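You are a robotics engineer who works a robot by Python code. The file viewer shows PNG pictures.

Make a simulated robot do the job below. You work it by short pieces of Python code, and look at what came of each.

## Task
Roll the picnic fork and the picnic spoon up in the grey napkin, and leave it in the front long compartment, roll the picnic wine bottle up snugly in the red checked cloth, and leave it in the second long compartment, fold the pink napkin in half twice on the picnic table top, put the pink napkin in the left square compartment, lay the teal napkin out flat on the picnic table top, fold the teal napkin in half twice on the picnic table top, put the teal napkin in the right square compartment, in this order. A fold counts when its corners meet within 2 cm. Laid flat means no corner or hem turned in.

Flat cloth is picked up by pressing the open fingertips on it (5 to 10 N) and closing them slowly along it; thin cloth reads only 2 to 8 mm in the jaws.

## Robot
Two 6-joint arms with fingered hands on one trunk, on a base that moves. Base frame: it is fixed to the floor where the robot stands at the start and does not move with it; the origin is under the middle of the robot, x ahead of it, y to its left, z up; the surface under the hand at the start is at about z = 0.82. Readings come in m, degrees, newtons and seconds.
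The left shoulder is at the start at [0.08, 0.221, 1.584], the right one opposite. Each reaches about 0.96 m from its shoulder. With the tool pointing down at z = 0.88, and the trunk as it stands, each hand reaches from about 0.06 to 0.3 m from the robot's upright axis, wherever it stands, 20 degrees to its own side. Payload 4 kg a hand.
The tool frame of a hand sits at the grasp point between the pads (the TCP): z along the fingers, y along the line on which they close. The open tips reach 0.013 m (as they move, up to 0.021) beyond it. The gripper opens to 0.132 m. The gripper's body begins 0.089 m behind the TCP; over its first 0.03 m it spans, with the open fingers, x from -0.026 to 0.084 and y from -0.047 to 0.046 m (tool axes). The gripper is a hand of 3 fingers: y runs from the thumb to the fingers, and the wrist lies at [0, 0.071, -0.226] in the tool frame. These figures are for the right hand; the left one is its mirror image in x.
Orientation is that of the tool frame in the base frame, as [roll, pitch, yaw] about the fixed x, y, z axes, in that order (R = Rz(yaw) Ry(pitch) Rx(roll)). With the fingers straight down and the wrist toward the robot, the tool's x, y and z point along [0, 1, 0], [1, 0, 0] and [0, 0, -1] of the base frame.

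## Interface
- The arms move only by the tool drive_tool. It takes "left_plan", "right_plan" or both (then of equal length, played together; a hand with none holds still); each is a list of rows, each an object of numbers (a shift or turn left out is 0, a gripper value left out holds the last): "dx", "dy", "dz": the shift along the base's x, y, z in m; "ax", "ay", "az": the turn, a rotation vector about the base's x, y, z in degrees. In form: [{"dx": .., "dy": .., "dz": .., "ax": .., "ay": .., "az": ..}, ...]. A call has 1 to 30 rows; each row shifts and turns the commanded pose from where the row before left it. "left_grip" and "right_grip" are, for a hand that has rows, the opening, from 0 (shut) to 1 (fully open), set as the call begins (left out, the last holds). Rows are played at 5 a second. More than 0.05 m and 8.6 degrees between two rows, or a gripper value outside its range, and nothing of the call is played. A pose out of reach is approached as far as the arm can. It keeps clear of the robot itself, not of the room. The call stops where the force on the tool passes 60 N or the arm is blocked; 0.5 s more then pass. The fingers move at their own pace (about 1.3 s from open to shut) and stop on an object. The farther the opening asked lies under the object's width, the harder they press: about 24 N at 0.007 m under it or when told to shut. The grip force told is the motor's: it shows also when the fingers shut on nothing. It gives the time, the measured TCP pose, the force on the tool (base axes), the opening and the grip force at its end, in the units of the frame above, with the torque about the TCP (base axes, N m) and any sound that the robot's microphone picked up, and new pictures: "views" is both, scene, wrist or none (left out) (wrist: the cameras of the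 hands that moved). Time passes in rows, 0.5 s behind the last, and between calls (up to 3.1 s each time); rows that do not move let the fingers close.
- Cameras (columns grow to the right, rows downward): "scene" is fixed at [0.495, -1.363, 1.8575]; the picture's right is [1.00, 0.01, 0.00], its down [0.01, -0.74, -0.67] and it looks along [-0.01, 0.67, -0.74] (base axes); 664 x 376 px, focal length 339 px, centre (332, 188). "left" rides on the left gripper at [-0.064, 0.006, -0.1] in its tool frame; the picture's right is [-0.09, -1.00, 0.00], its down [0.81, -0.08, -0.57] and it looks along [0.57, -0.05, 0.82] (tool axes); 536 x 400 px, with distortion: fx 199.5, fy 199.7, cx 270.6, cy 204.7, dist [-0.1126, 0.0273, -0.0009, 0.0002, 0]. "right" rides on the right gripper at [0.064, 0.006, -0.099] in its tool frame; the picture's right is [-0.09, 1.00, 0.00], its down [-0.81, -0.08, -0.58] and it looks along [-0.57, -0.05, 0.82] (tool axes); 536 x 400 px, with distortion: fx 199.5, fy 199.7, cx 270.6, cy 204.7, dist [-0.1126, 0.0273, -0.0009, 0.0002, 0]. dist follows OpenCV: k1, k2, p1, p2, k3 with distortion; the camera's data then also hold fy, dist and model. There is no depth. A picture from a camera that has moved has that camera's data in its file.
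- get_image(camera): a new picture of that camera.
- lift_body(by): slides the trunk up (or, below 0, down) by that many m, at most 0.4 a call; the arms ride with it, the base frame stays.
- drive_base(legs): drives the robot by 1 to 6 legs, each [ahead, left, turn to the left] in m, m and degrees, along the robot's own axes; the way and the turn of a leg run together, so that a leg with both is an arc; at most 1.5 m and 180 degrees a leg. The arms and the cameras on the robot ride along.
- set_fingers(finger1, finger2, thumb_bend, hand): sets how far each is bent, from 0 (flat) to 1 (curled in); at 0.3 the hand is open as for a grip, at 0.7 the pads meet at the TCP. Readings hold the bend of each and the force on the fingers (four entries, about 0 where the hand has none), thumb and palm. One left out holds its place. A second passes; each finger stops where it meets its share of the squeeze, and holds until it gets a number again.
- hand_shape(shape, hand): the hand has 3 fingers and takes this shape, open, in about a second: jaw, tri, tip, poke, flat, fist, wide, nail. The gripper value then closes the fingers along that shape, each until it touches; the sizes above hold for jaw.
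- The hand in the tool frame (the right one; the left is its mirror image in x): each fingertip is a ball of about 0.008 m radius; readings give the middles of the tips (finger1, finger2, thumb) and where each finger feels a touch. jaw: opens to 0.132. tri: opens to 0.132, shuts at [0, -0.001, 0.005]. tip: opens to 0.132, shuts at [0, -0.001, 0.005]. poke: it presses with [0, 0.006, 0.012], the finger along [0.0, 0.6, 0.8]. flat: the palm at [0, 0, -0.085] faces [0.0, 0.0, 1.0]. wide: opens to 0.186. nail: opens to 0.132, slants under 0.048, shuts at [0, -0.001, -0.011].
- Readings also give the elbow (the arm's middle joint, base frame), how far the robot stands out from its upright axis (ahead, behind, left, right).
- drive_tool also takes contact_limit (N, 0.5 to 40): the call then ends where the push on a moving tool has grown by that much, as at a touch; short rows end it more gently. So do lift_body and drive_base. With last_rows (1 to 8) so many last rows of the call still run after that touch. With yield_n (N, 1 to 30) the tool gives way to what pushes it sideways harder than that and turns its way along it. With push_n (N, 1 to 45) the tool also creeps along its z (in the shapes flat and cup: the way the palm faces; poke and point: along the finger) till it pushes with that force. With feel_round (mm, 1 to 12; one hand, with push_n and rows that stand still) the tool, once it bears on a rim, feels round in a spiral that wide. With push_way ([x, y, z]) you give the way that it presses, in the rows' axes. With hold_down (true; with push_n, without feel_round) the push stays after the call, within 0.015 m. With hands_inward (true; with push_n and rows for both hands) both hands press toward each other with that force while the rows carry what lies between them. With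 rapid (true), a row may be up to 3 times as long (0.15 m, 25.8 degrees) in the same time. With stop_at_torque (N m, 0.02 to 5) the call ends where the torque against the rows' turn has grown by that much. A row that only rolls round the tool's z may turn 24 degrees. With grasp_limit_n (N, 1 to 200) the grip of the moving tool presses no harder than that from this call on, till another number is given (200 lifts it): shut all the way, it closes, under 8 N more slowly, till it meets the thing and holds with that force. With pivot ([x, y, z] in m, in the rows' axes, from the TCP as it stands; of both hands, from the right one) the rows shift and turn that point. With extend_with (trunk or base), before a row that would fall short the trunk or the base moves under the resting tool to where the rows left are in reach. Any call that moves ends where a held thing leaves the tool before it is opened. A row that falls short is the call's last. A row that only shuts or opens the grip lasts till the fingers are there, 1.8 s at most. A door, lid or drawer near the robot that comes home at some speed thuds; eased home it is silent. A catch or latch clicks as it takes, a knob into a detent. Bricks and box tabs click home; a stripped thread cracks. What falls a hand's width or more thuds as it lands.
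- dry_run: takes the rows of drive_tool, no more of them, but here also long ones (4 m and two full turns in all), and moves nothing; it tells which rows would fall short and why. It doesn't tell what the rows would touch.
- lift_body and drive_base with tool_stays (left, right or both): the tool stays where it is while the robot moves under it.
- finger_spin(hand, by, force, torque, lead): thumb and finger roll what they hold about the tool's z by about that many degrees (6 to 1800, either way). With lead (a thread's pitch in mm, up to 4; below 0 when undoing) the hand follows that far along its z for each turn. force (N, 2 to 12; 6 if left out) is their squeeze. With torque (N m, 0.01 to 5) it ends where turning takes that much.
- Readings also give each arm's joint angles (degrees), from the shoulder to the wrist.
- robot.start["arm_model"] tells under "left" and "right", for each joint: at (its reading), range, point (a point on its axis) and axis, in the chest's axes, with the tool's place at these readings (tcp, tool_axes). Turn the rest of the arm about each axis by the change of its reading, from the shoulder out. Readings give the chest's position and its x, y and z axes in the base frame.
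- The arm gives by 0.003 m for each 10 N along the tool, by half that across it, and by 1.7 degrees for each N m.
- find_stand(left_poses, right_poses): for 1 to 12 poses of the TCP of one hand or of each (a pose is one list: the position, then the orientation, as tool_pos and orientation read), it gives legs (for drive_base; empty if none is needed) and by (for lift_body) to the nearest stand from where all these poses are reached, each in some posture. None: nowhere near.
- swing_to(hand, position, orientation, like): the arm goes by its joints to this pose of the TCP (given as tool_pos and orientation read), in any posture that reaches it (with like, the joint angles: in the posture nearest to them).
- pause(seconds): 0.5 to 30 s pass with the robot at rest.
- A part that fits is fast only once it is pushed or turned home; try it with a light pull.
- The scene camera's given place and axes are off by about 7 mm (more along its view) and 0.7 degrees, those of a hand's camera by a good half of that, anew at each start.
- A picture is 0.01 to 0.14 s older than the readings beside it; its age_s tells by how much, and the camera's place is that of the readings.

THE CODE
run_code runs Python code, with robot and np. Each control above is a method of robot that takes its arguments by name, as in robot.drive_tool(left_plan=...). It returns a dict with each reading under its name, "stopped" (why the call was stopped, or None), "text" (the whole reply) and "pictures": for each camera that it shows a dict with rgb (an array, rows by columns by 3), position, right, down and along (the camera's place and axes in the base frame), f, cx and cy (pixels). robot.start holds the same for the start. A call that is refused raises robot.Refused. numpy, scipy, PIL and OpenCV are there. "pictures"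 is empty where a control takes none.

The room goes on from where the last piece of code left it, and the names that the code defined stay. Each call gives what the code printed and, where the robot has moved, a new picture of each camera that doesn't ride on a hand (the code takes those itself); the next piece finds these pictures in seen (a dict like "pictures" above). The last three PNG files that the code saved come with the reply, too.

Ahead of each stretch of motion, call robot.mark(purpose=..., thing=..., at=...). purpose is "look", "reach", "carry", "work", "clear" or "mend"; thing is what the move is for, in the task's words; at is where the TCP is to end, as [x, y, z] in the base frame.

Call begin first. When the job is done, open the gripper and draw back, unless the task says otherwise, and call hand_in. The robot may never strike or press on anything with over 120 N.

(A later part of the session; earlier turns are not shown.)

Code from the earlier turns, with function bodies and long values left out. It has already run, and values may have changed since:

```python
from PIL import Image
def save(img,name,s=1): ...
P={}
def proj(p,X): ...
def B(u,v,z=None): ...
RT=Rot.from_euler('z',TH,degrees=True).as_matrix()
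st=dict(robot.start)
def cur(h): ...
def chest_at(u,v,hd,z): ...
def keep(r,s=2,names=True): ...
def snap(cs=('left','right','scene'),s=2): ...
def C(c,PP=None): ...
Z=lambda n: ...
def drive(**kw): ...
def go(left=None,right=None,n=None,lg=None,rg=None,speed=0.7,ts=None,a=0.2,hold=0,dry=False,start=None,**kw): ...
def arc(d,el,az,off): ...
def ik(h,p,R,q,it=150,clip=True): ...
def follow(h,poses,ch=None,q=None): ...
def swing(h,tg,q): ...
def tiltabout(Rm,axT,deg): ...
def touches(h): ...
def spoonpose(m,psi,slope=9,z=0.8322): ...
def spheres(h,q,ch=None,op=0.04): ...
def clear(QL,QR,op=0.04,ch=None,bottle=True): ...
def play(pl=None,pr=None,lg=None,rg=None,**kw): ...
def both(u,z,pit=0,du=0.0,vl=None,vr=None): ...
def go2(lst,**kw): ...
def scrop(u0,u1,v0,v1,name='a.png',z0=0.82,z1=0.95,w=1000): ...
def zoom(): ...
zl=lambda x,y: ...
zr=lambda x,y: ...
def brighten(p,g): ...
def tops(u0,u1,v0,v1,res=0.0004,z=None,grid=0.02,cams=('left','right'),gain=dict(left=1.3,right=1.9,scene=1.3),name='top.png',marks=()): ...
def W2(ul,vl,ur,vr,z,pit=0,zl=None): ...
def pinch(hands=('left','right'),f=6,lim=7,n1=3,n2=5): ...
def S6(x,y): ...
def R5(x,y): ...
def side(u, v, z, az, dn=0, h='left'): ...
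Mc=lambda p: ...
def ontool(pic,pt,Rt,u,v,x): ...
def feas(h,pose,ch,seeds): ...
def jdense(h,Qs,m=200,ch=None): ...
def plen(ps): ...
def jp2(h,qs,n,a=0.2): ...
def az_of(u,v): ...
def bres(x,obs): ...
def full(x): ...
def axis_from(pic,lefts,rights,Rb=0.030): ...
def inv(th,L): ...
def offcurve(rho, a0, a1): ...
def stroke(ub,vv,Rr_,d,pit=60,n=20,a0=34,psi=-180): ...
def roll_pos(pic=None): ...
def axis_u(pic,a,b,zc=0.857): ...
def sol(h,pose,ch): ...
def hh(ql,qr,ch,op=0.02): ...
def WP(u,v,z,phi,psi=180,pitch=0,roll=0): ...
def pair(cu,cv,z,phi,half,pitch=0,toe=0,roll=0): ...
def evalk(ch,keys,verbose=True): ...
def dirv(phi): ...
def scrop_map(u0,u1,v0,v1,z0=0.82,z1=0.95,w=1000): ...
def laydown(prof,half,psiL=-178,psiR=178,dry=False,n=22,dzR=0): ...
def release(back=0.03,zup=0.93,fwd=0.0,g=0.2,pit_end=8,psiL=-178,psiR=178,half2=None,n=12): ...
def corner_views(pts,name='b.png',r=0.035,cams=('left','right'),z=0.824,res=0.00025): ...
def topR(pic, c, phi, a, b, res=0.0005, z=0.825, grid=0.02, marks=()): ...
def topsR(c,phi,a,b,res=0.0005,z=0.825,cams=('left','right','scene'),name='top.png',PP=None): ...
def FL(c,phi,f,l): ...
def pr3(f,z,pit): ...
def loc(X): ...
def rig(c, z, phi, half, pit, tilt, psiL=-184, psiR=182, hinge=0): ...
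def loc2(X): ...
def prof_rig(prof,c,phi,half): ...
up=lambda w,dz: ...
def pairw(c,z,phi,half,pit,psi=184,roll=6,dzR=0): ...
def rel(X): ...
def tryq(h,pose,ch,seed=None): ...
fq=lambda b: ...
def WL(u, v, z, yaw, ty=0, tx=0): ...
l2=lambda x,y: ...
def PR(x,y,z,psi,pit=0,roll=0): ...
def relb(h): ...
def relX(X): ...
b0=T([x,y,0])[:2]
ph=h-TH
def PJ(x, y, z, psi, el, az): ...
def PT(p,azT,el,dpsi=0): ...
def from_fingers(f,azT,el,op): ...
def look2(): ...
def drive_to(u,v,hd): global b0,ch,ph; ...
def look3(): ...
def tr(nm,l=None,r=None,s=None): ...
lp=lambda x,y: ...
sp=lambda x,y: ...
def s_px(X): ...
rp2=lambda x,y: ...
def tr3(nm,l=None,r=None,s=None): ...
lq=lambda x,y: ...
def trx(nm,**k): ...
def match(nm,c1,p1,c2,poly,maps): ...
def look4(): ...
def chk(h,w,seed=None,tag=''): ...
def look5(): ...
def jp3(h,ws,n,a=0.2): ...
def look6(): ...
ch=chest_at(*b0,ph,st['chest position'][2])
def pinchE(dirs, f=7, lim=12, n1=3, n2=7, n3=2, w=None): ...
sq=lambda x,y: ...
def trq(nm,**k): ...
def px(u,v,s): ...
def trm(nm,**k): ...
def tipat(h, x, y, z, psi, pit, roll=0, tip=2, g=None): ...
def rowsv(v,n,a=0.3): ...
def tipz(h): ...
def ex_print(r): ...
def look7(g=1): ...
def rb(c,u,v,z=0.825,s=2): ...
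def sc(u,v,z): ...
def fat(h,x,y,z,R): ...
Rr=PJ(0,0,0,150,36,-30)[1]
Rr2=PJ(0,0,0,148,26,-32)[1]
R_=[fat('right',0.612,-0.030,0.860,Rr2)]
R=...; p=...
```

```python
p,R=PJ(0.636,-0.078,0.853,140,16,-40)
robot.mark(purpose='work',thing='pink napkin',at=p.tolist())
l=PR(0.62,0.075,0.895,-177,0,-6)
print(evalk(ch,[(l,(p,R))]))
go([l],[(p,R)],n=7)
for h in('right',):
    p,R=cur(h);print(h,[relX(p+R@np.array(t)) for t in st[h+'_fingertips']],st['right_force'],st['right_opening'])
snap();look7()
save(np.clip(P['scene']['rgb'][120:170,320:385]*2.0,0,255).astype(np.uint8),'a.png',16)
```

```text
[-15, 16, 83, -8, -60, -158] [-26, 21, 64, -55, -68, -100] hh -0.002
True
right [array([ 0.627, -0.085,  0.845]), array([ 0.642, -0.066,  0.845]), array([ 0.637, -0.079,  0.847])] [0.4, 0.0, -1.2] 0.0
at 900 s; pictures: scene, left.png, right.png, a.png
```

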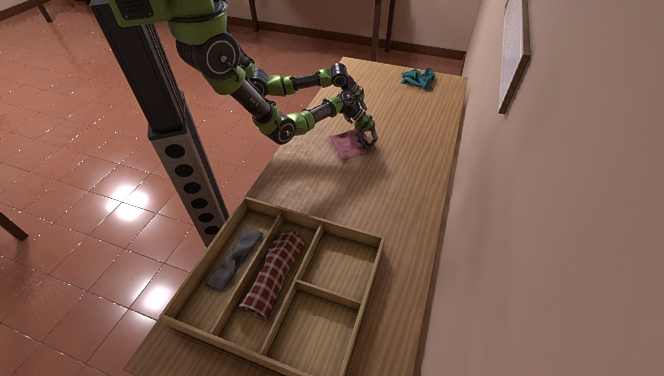

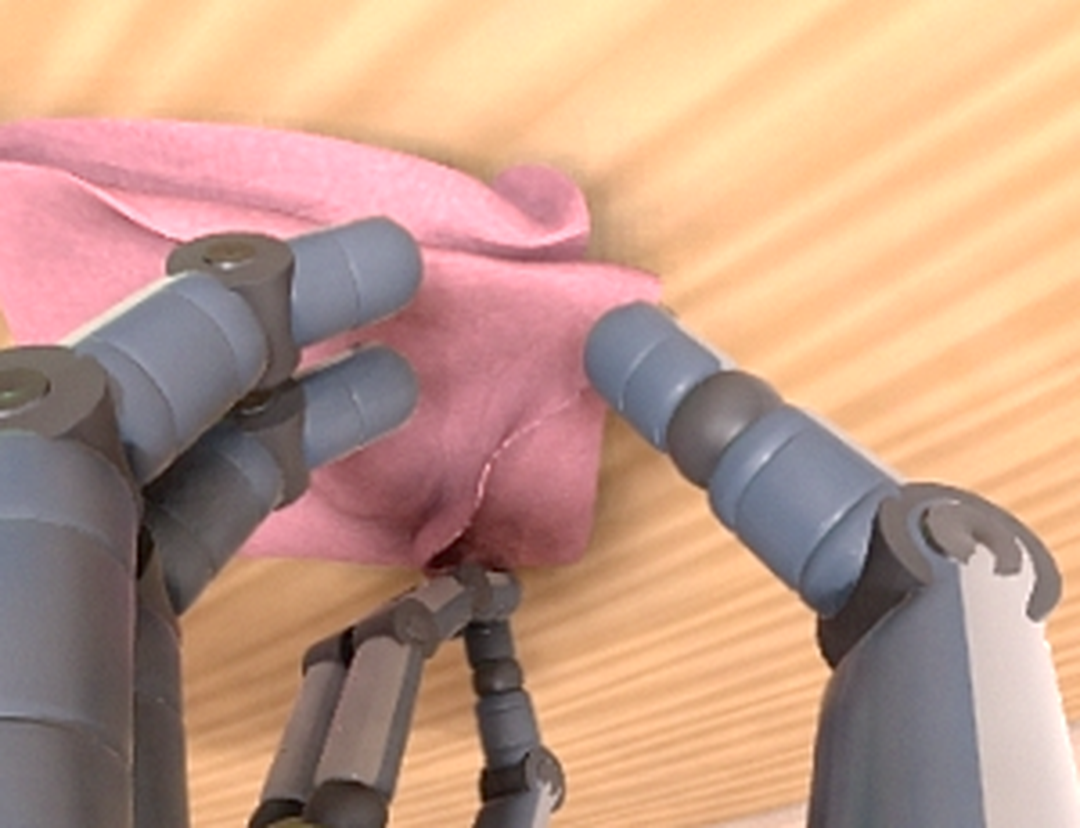

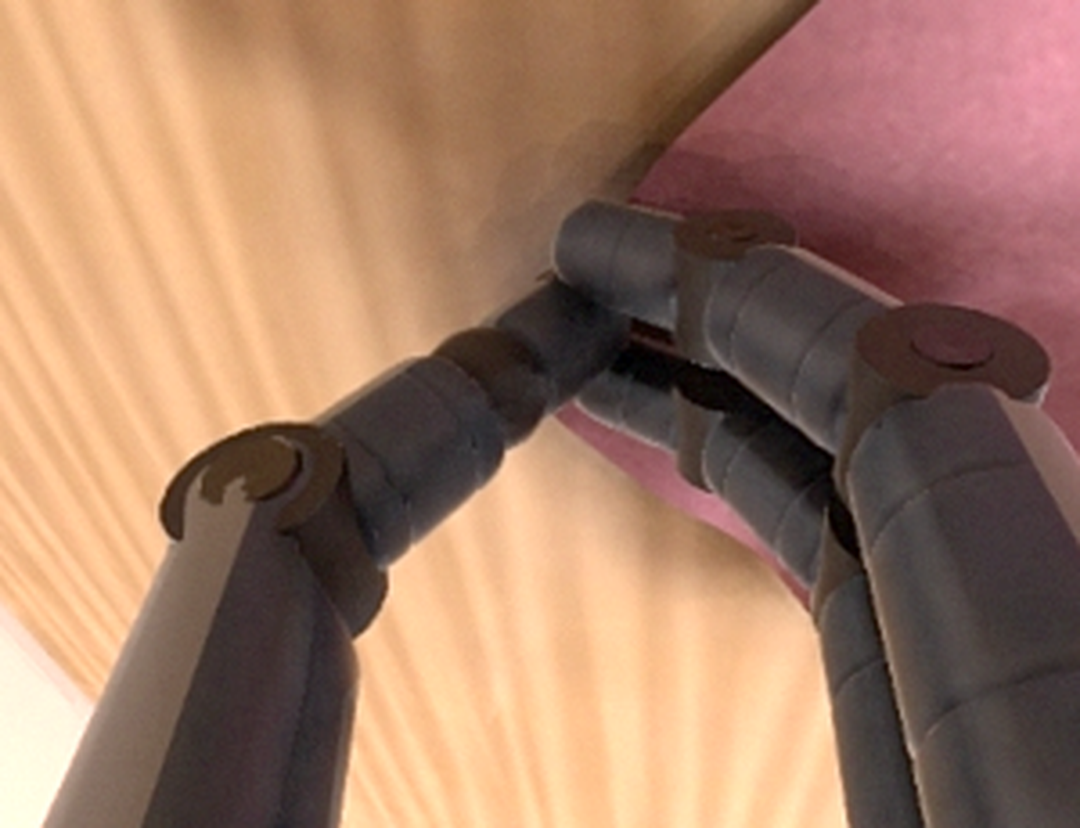

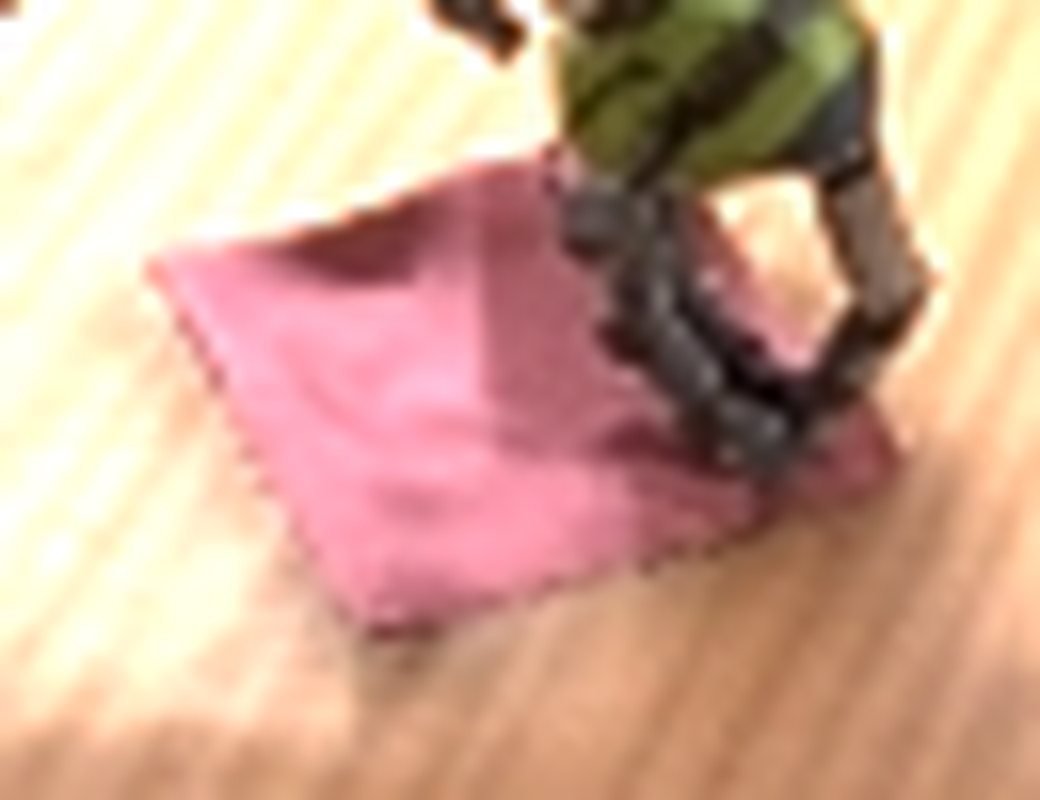

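```python
R_=[PJ(0.640,-0.088,0.875,150,14,-30),PJ(0.595,-0.085,0.895,172,14,-8)]
l=PR(0.62,0.075,0.895,-177,0,-6)
print(evalk(ch,[(l,r) for r in R_]))
robot.mark(purpose='reach',thing='pink napkin',at=R_[-1][0].tolist())
go(right=R_,n=8,rg=0.3)
snap();look7()
topsR(FL(b0,ph,0.59,0),ph,0.12,0.12,res=0.0005,z=0.83)
```

```text
[-15, 16, 83, -8, -60, -158] [-23, 17, 74, -47, -62, -115] hh 0.014
     [-15, 16, 83, -8, -60, -158] [-21, 6, 93, -30, -53, -143] hh 0.065
True
at 902 s; pictures: scene, left.png, right.png, top.png
```

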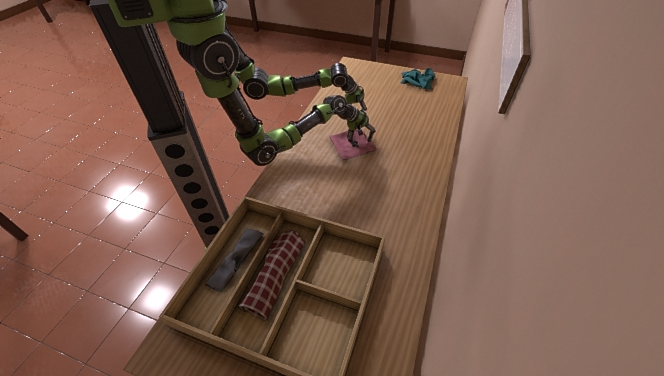

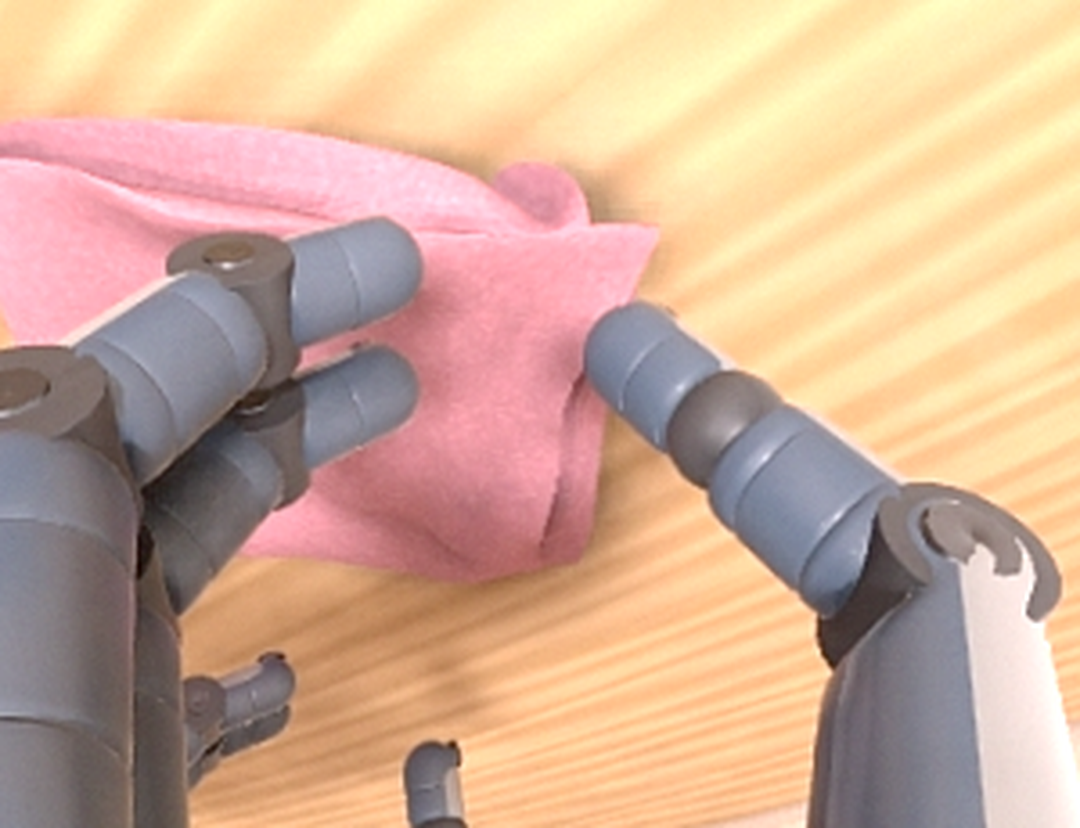

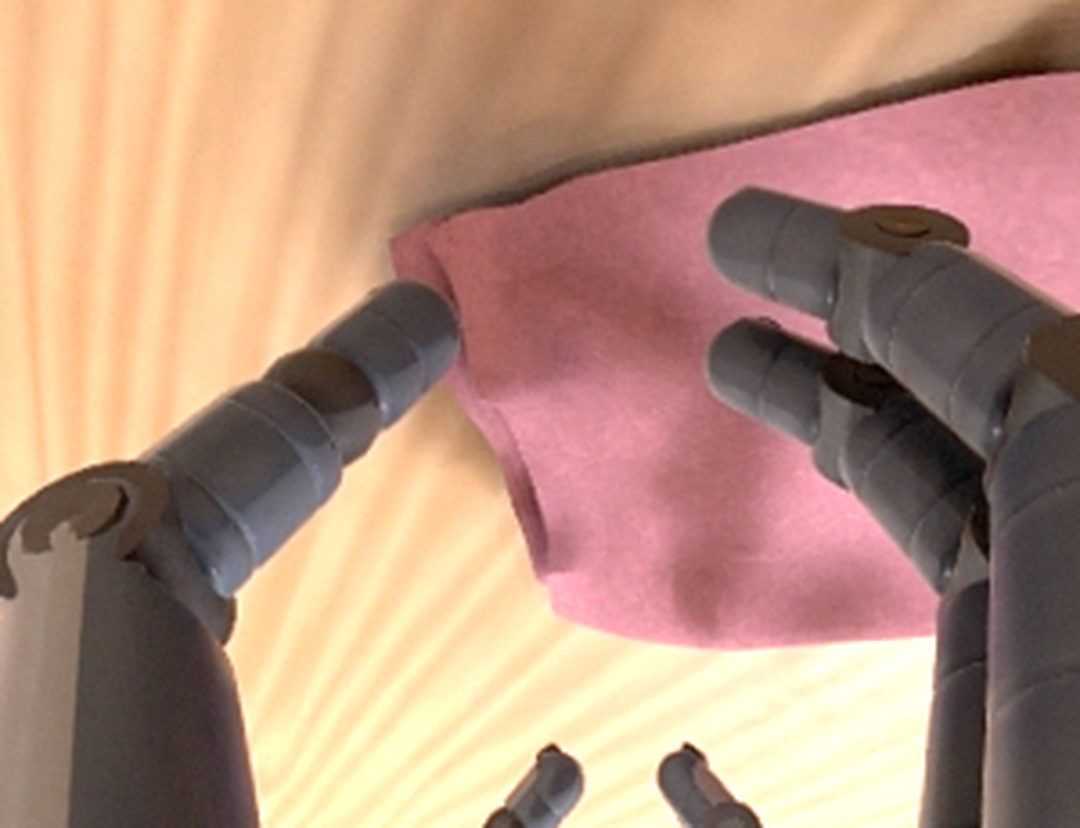

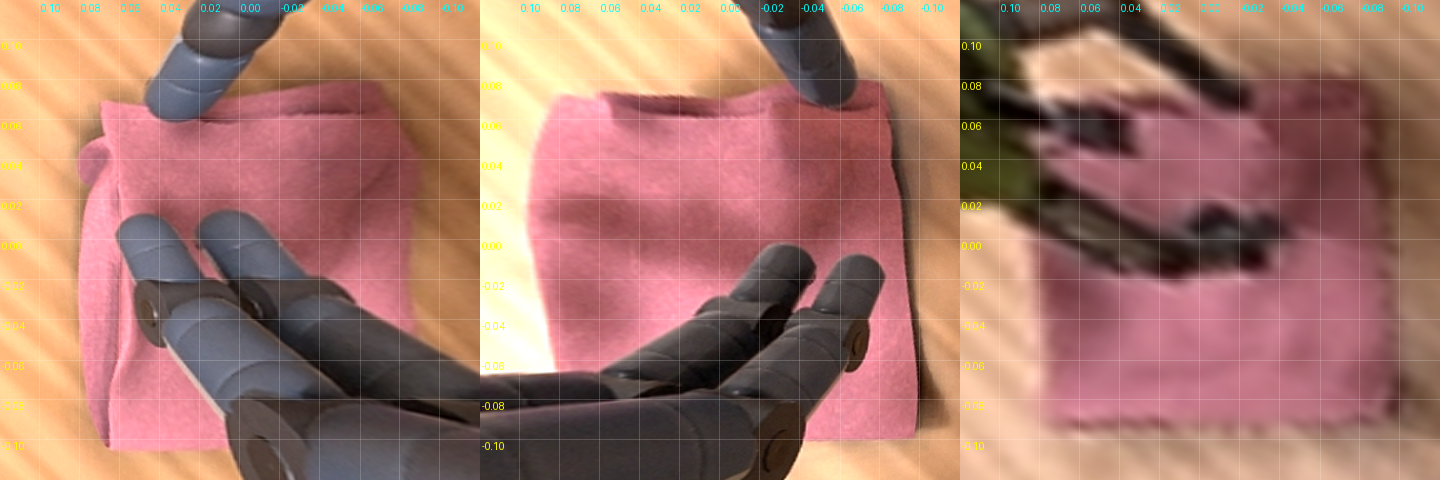

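```python
save(np.clip((P['right']['rgb'][135:205,205:305]/255.)**0.7*480,0,255).astype(np.uint8),'right.png',11)
save(np.clip((P['left']['rgb'][215:275,230:320]/255.)**0.9*420,0,255).astype(np.uint8),'left.png',11)
save(np.clip(P['scene']['rgb'][120:170,320:385]*2.0,0,255).astype(np.uint8),'a.png',16)
trm('S2',left=(582,562),right=(389,240));trm('A4',left=(540,555),right=(428,228))
```

```text
S2 rob [ 0.673 -0.078  0.823] [0. 0.]
A4 rob [ 0.658 -0.08   0.822] [0.002 0.002]
at 902 s; pictures: right.png, left.png, a.png
```

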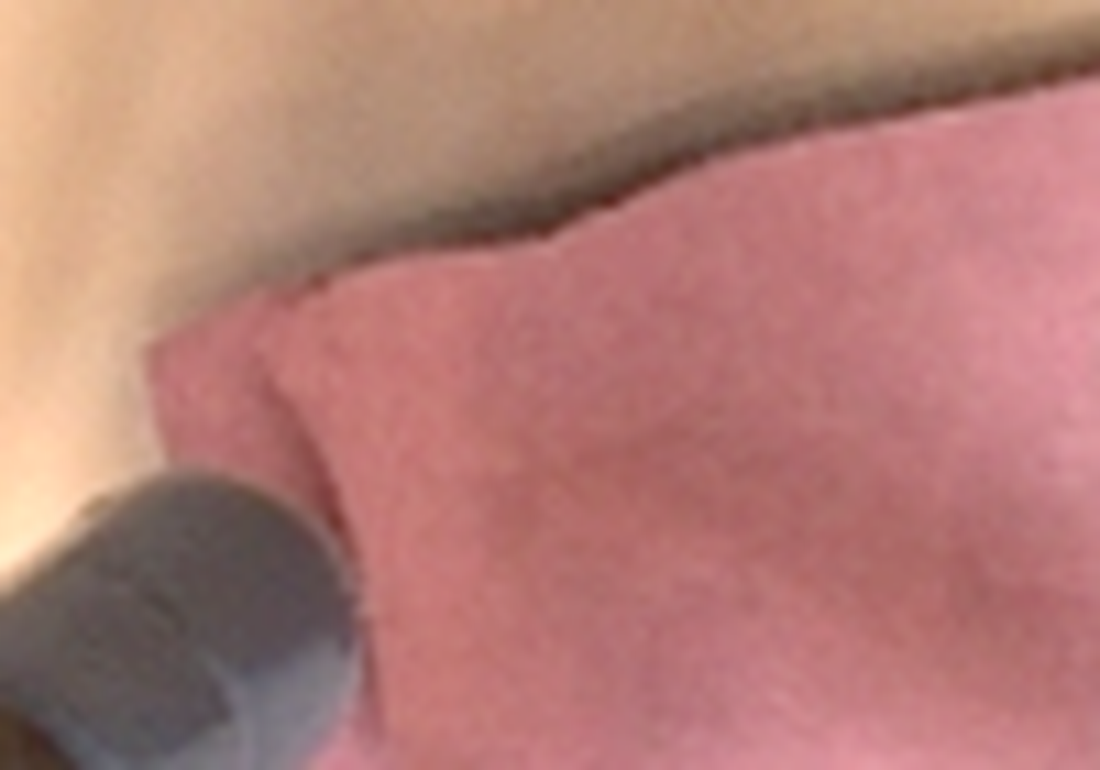

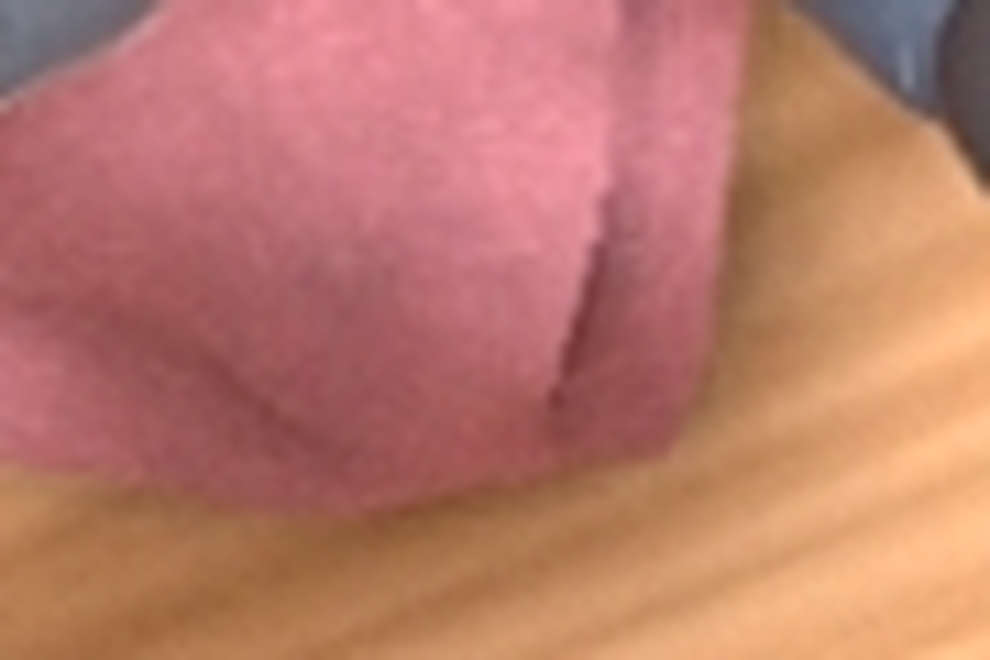

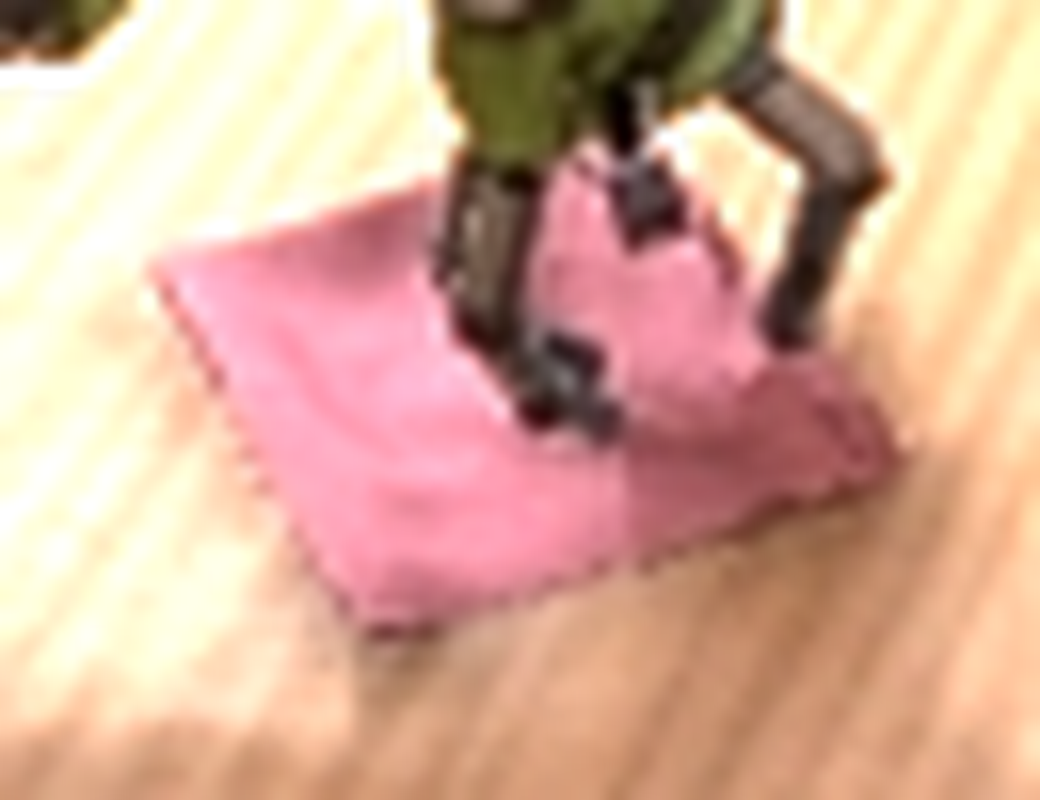

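```python
def avg(c,n=6):
    ims=[]
    for i in range(n):
        r=robot.get_image(camera=c);ims.append(r['pictures'][c]['rgb'].astype(float))
    keep(r,names=False);P[c]=dict(P[c]);P[c]['rgb']=np.mean(ims,0).round().astype(np.uint8);P[c]['f32']=np.mean(ims,0)
def zoomtop(c,x,y,a=0.04,z=0.827,res=0.0001,g=None):
    pic=dict(C(c));f=pic.get('f32',pic['rgb']).astype(float)
    uv=proj(pic,B(*FL(b0,ph,x,y),z)).round().astype(int);w=f[max(uv[1]-25,0):uv[1]+25,max(uv[0]-25,0):uv[0]+25]
    lo,hi=np.percentile(w,1)*0.6,np.percentile(w,98)*1.05
    pic['rgb']=np.clip((f-lo)/(hi-lo)*255,0,255).astype(np.uint8)
    return topR(pic,FL(b0,ph,x,y),ph,a,a,res,z,grid=0.01)
avg('right');avg('left')
Image.fromarray(np.hstack([zoomtop(c,0.66,-0.07,0.035) for c in('left','right')])).save('top.png')
```

```text
at 902 s; pictures: top.png
```

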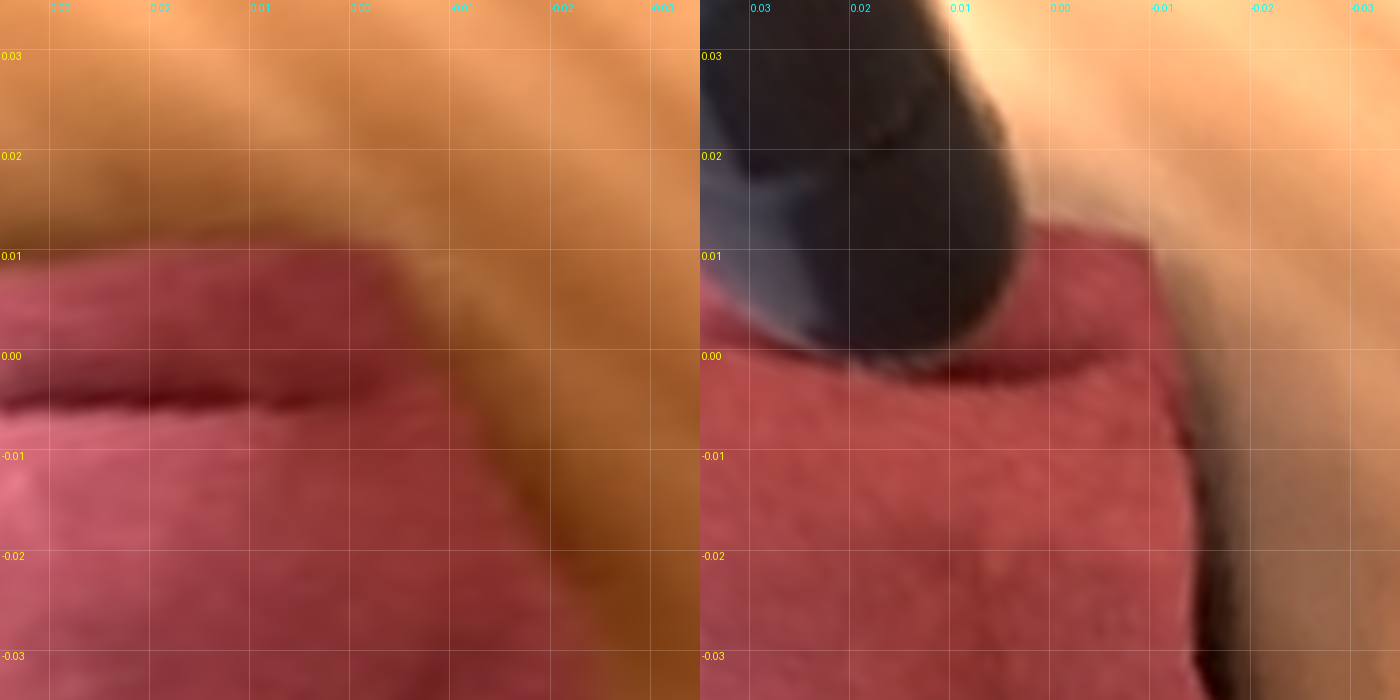

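```python
print(rb('left',0+130*2,0) if False else '')
for half,toe,roll in[(0.055,4,6),(0.057,2,4),(0.058,0,3),(0.06,0,2)]:
    print(half,toe,roll);evalk(ch,[(PR(0.50,-0.013+half,0.837,-180-toe,0,-roll),PR(0.50,-0.013-half,0.837,180+toe,0,roll))])
ch2=chest_at(0.25,-0.585,0,st['chest position'][2])
print(ch,ch2)
evalk(ch2,[pairw((u,-0.585),z,0,0.057,pit,182,4) for u,z,pit in[(0.83,1.07,20),(0.82,0.99,20),(0.77,0.93,15),(0.72,0.88,0),(0.695,0.855,-12)]])
print(st['robot x, y, heading'],b0,ph,st['stands out'])
```

```text
0.055 4 6
     [-24, 0, 94, -10, -54, -155] [-19, -2, 96, -7, -54, -160] hh 0.039
0.057 2 4
     [-25, 0, 94, -14, -56, -152] [-21, -1, 95, -11, -55, -157] hh 0.034
0.058 0 3
     [-25, 1, 93, -16, -57, -149] [-21, -1, 95, -14, -56, -154] hh 0.024
0.06 0 2
     [-26, 1, 93, -17, -58, -149] [-22, -1, 95, -15, -57, -154] hh 0.020
(array([ 0.019, -0.343,  1.45 ]), array([[ 0.94 , -0.342,  0.   ],
       [ 0.342,  0.94 ,  0.   ],
       [ 0.   ,  0.   ,  1.   ]])) (array([ 0.052, -0.634,  1.45 ]), array([[ 0.946,  0.324,  0.   ],
       [-0.324,  0.946, -0.   ],
       [-0.   ,  0.   ,  1.   ]]))
     [-23, 8, 119, -18, -69, -160] [-22, 8, 119, -17, -69, -160] hh 0.029
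     [-23, 1, 112, -20, -56, -154] [-23, 1, 112, -20, -56, -155] hh 0.029
     [-25, -5, 110, -21, -54, -150] [-25, -5, 110, -21, -54, -151] hh 0.031
     [-25, -5, 106, -13, -63, -154] [-24, -5, 106, -13, -63, -154] hh 0.034
     [-23, -2, 100, -6, -71, -157] [-23, -2, 100, -6, -71, -157] hh 0.034
[0.015, -0.3464, 19.9] [ 0.126 -0.323] 38.9 [0.687, 0.29, 0.308, 0.314]
at 902 s; pictures: none, as the robot has not moved
```

```python
yc=-0.014;hf=0.057
L=[PR(0.53,yc+hf+0.008,0.88,-182,0,-4),PR(0.497,yc+hf,0.856,-182,0,-3),PR(0.497,yc+hf,0.842,-182,0,-3)]
R_=[PR(0.53,yc-hf-0.004,0.88,182,3,4),PR(0.499,yc-hf,0.856,182,0,3),PR(0.499,yc-hf,0.842,182,0,3)]
robot.mark(purpose='reach',thing='pink napkin',at=R_[-1][0].tolist())
go(L,R_,n=9,lg=0.29,rg=0.29,ts=[0,2.5,4.2,5.2])
drive(left_plan=Z(3),right_plan=Z(3),push_n=7)
for h in('left','right'):print(h,relb(h),st[h+'_force'],st[h+'_finger forces'],st.get(h+'_touch'))
snap();look7()
```

```text
left [0.495 0.041 0.834] [0.1, 0.6, 3.1] [0.6, 0.0, 0.1, 0.0, 0.1, 0.0] [[-0.016, 0.0262, 0.0137], None, None]
right [ 0.499 -0.071  0.835] [-0.7, -0.4, 3.1] [0.0, 0.0, 0.0, 0.0, 0.0, 0.0] [[0.0161, 0.0061, 0.0146], None, None]
at 906 s; pictures: scene, left.png, right.png
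```

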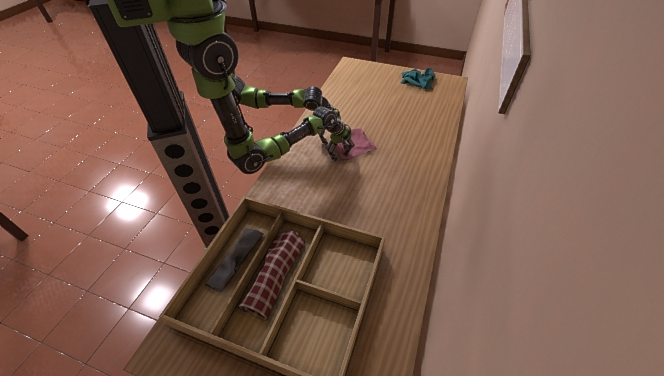

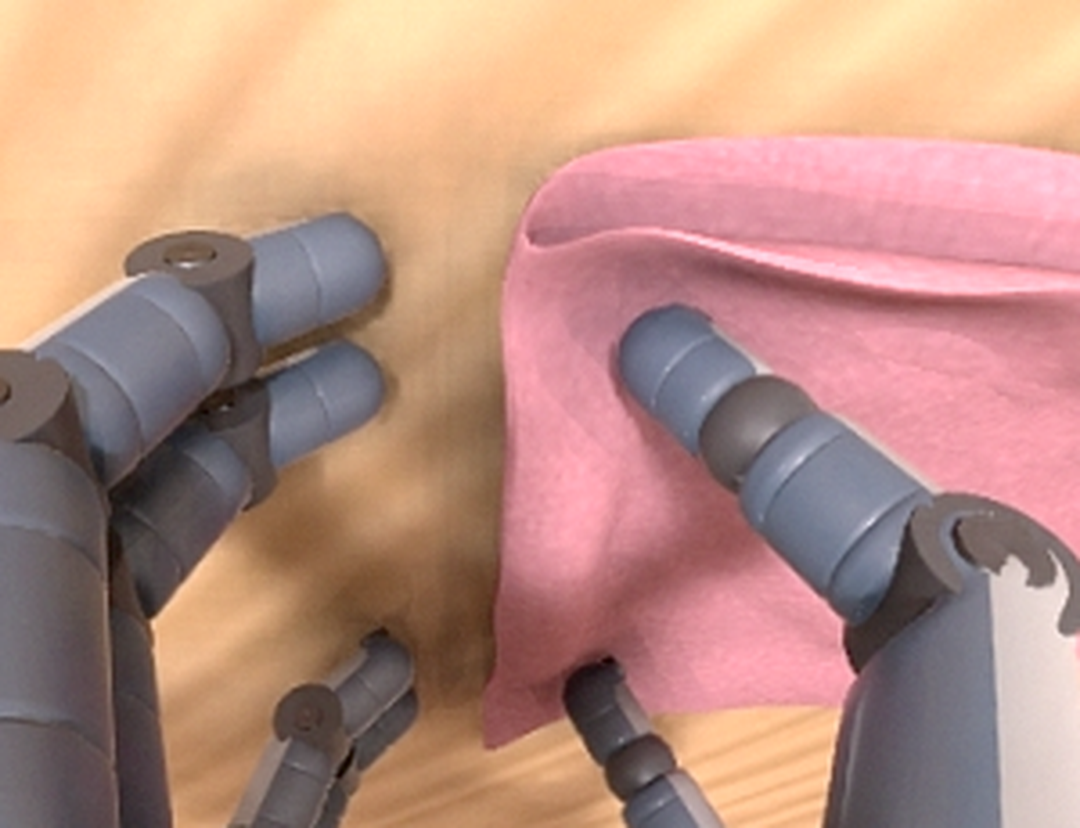

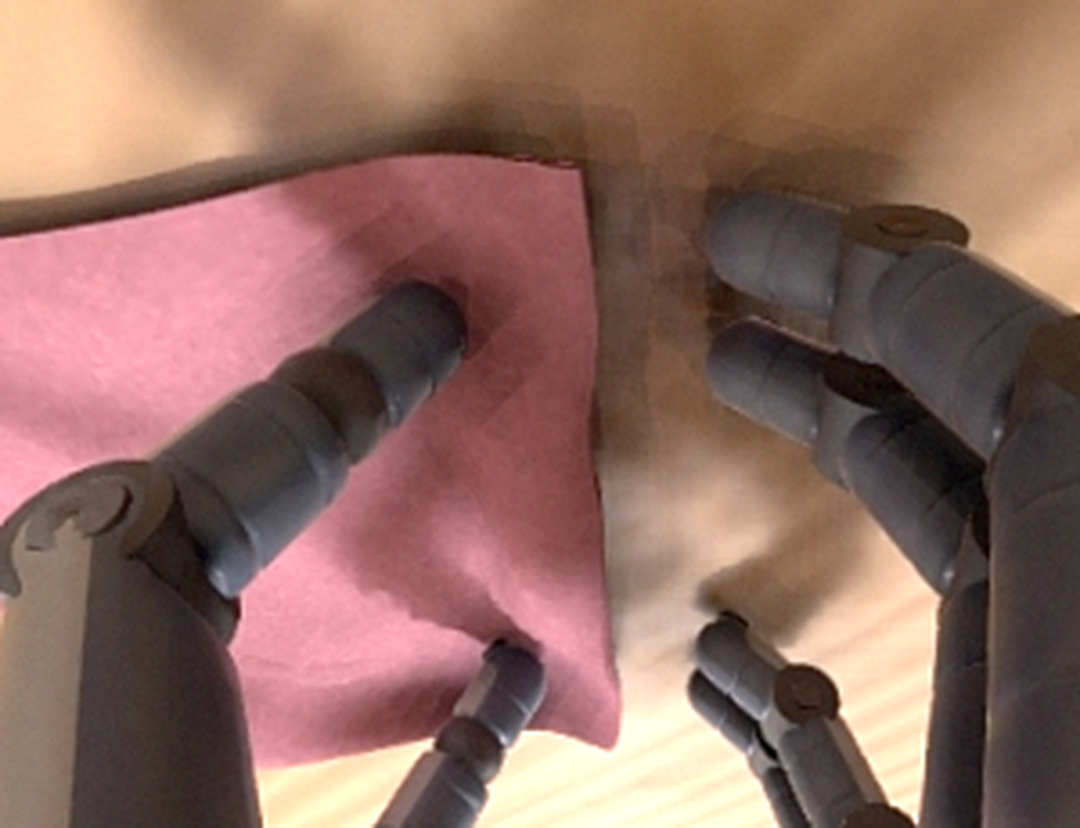

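```python
D=RT@np.r_[dirv(ph),0];S_=np.cross([0,0,1],D)
rv=S_*1.0   # about the left axis: far side (thumb) goes down
rows=[dict(ax=float(rv[0]),ay=float(rv[1]))]*3+Z(1)
drive(left_plan=rows,right_plan=rows,push_n=7)
for h in('left','right'):
    p,R=cur(h);print(h,relb(h),st[h+'_force'],st[h+'_finger forces'],st.get(h+'_touch'),[relX(p+R@np.array(t)) for t in st[h+'_fingertips']])
```

```text
left [0.496 0.042 0.836] [-0.6, 1.9, 9.7] [0.1, 0.0, 0.1, 0.0, 0.0, 0.0] [[-0.016, 0.0262, 0.0137], None, None] [array([0.469, 0.056, 0.83 ]), array([0.469, 0.031, 0.833]), array([0.524, 0.042, 0.831])]
right [ 0.499 -0.07   0.836] [-0.2, -0.5, 8.4] [0.1, 0.0, 0.0, 0.1, 0.1, 0.1] [[0.0161, 0.0061, 0.0146], None, None] [array([ 0.471, -0.083,  0.831]), array([ 0.471, -0.059,  0.833]), array([ 0.528, -0.069,  0.83 ])]
at 907 s; pictures: scene
```

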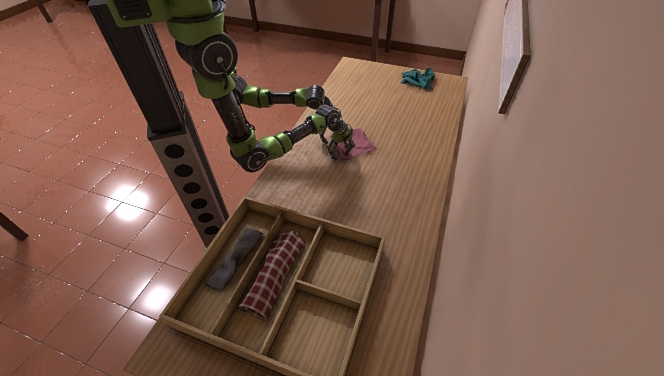

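```python
w=np.array([1,1,1,1]);w=w/w.sum()
rows=[dict(dx=float(D[0]*0.018*k),dy=float(D[1]*0.018*k)) for k in w]+Z(3)
drive(left_plan=rows,right_plan=rows,left_grip=0,right_grip=0,push_n=7,grasp_limit_n=12)
for h in('left','right'):print(h,relb(h),st[h+'_force'],st[h+'_opening'],st[h+'_grip_force'])
snap();look7()
```

```text
left [0.513 0.041 0.837] [-1.7, -2.9, 9.8] 0.0019 9.0
right [ 0.515 -0.07   0.835] [-0.9, 1.2, 5.6] 0.0088 12.5
at 910 s; pictures: scene, left.png, right.png
```

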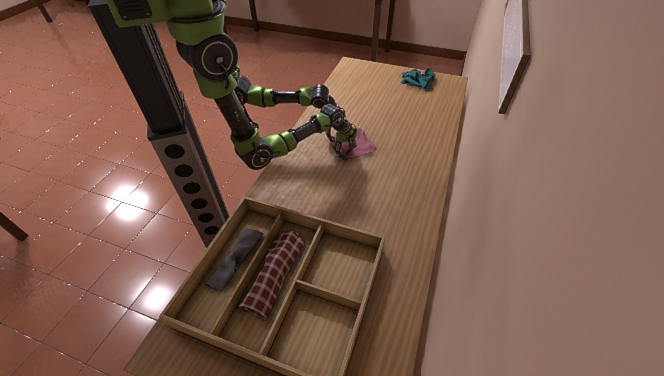

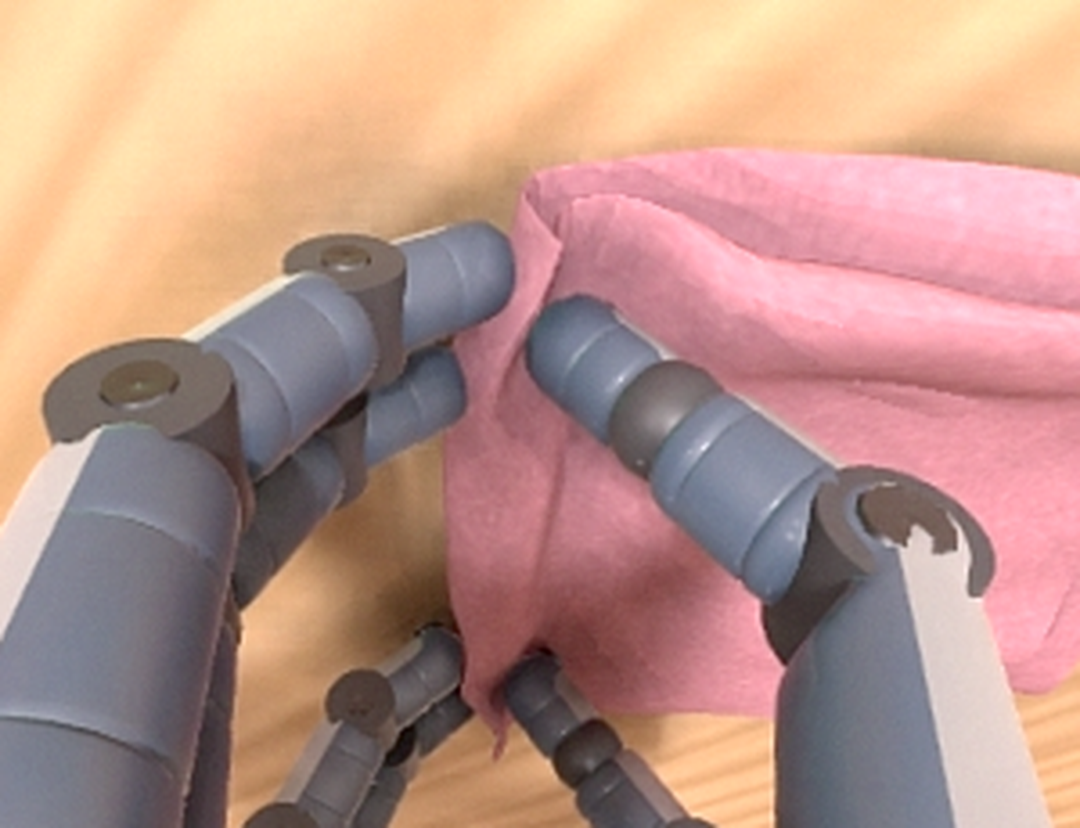

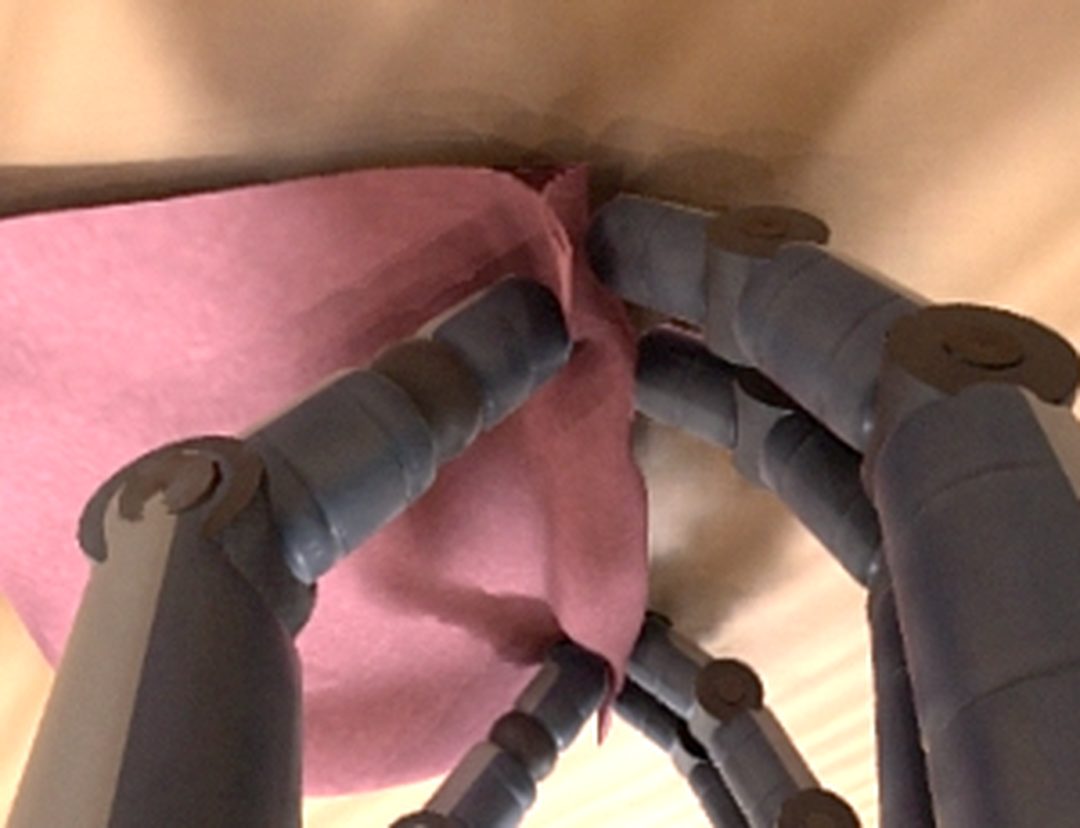

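```python
L=[PR(0.522,yc+0.056,0.885,-182,4,-3)];R_=[PR(0.524,yc-0.056,0.885,182,4,3)]
robot.mark(purpose='carry',thing='pink napkin',at=R_[-1][0].tolist())
go(L,R_,n=5,lg=0,rg=0)
for h in('left','right'):print(h,relb(h),st[h+'_force'],st[h+'_opening'],st[h+'_grip_force'])
snap();look5()
```

```text
left [0.523 0.042 0.881] [1.0, -2.9, -0.7] 0.0025 12.0
right [ 0.526 -0.071  0.882] [-1.0, 2.7, 0.7] 0.0068 11.5
at 911 s; pictures: scene, left.png, right.png, a.png
```

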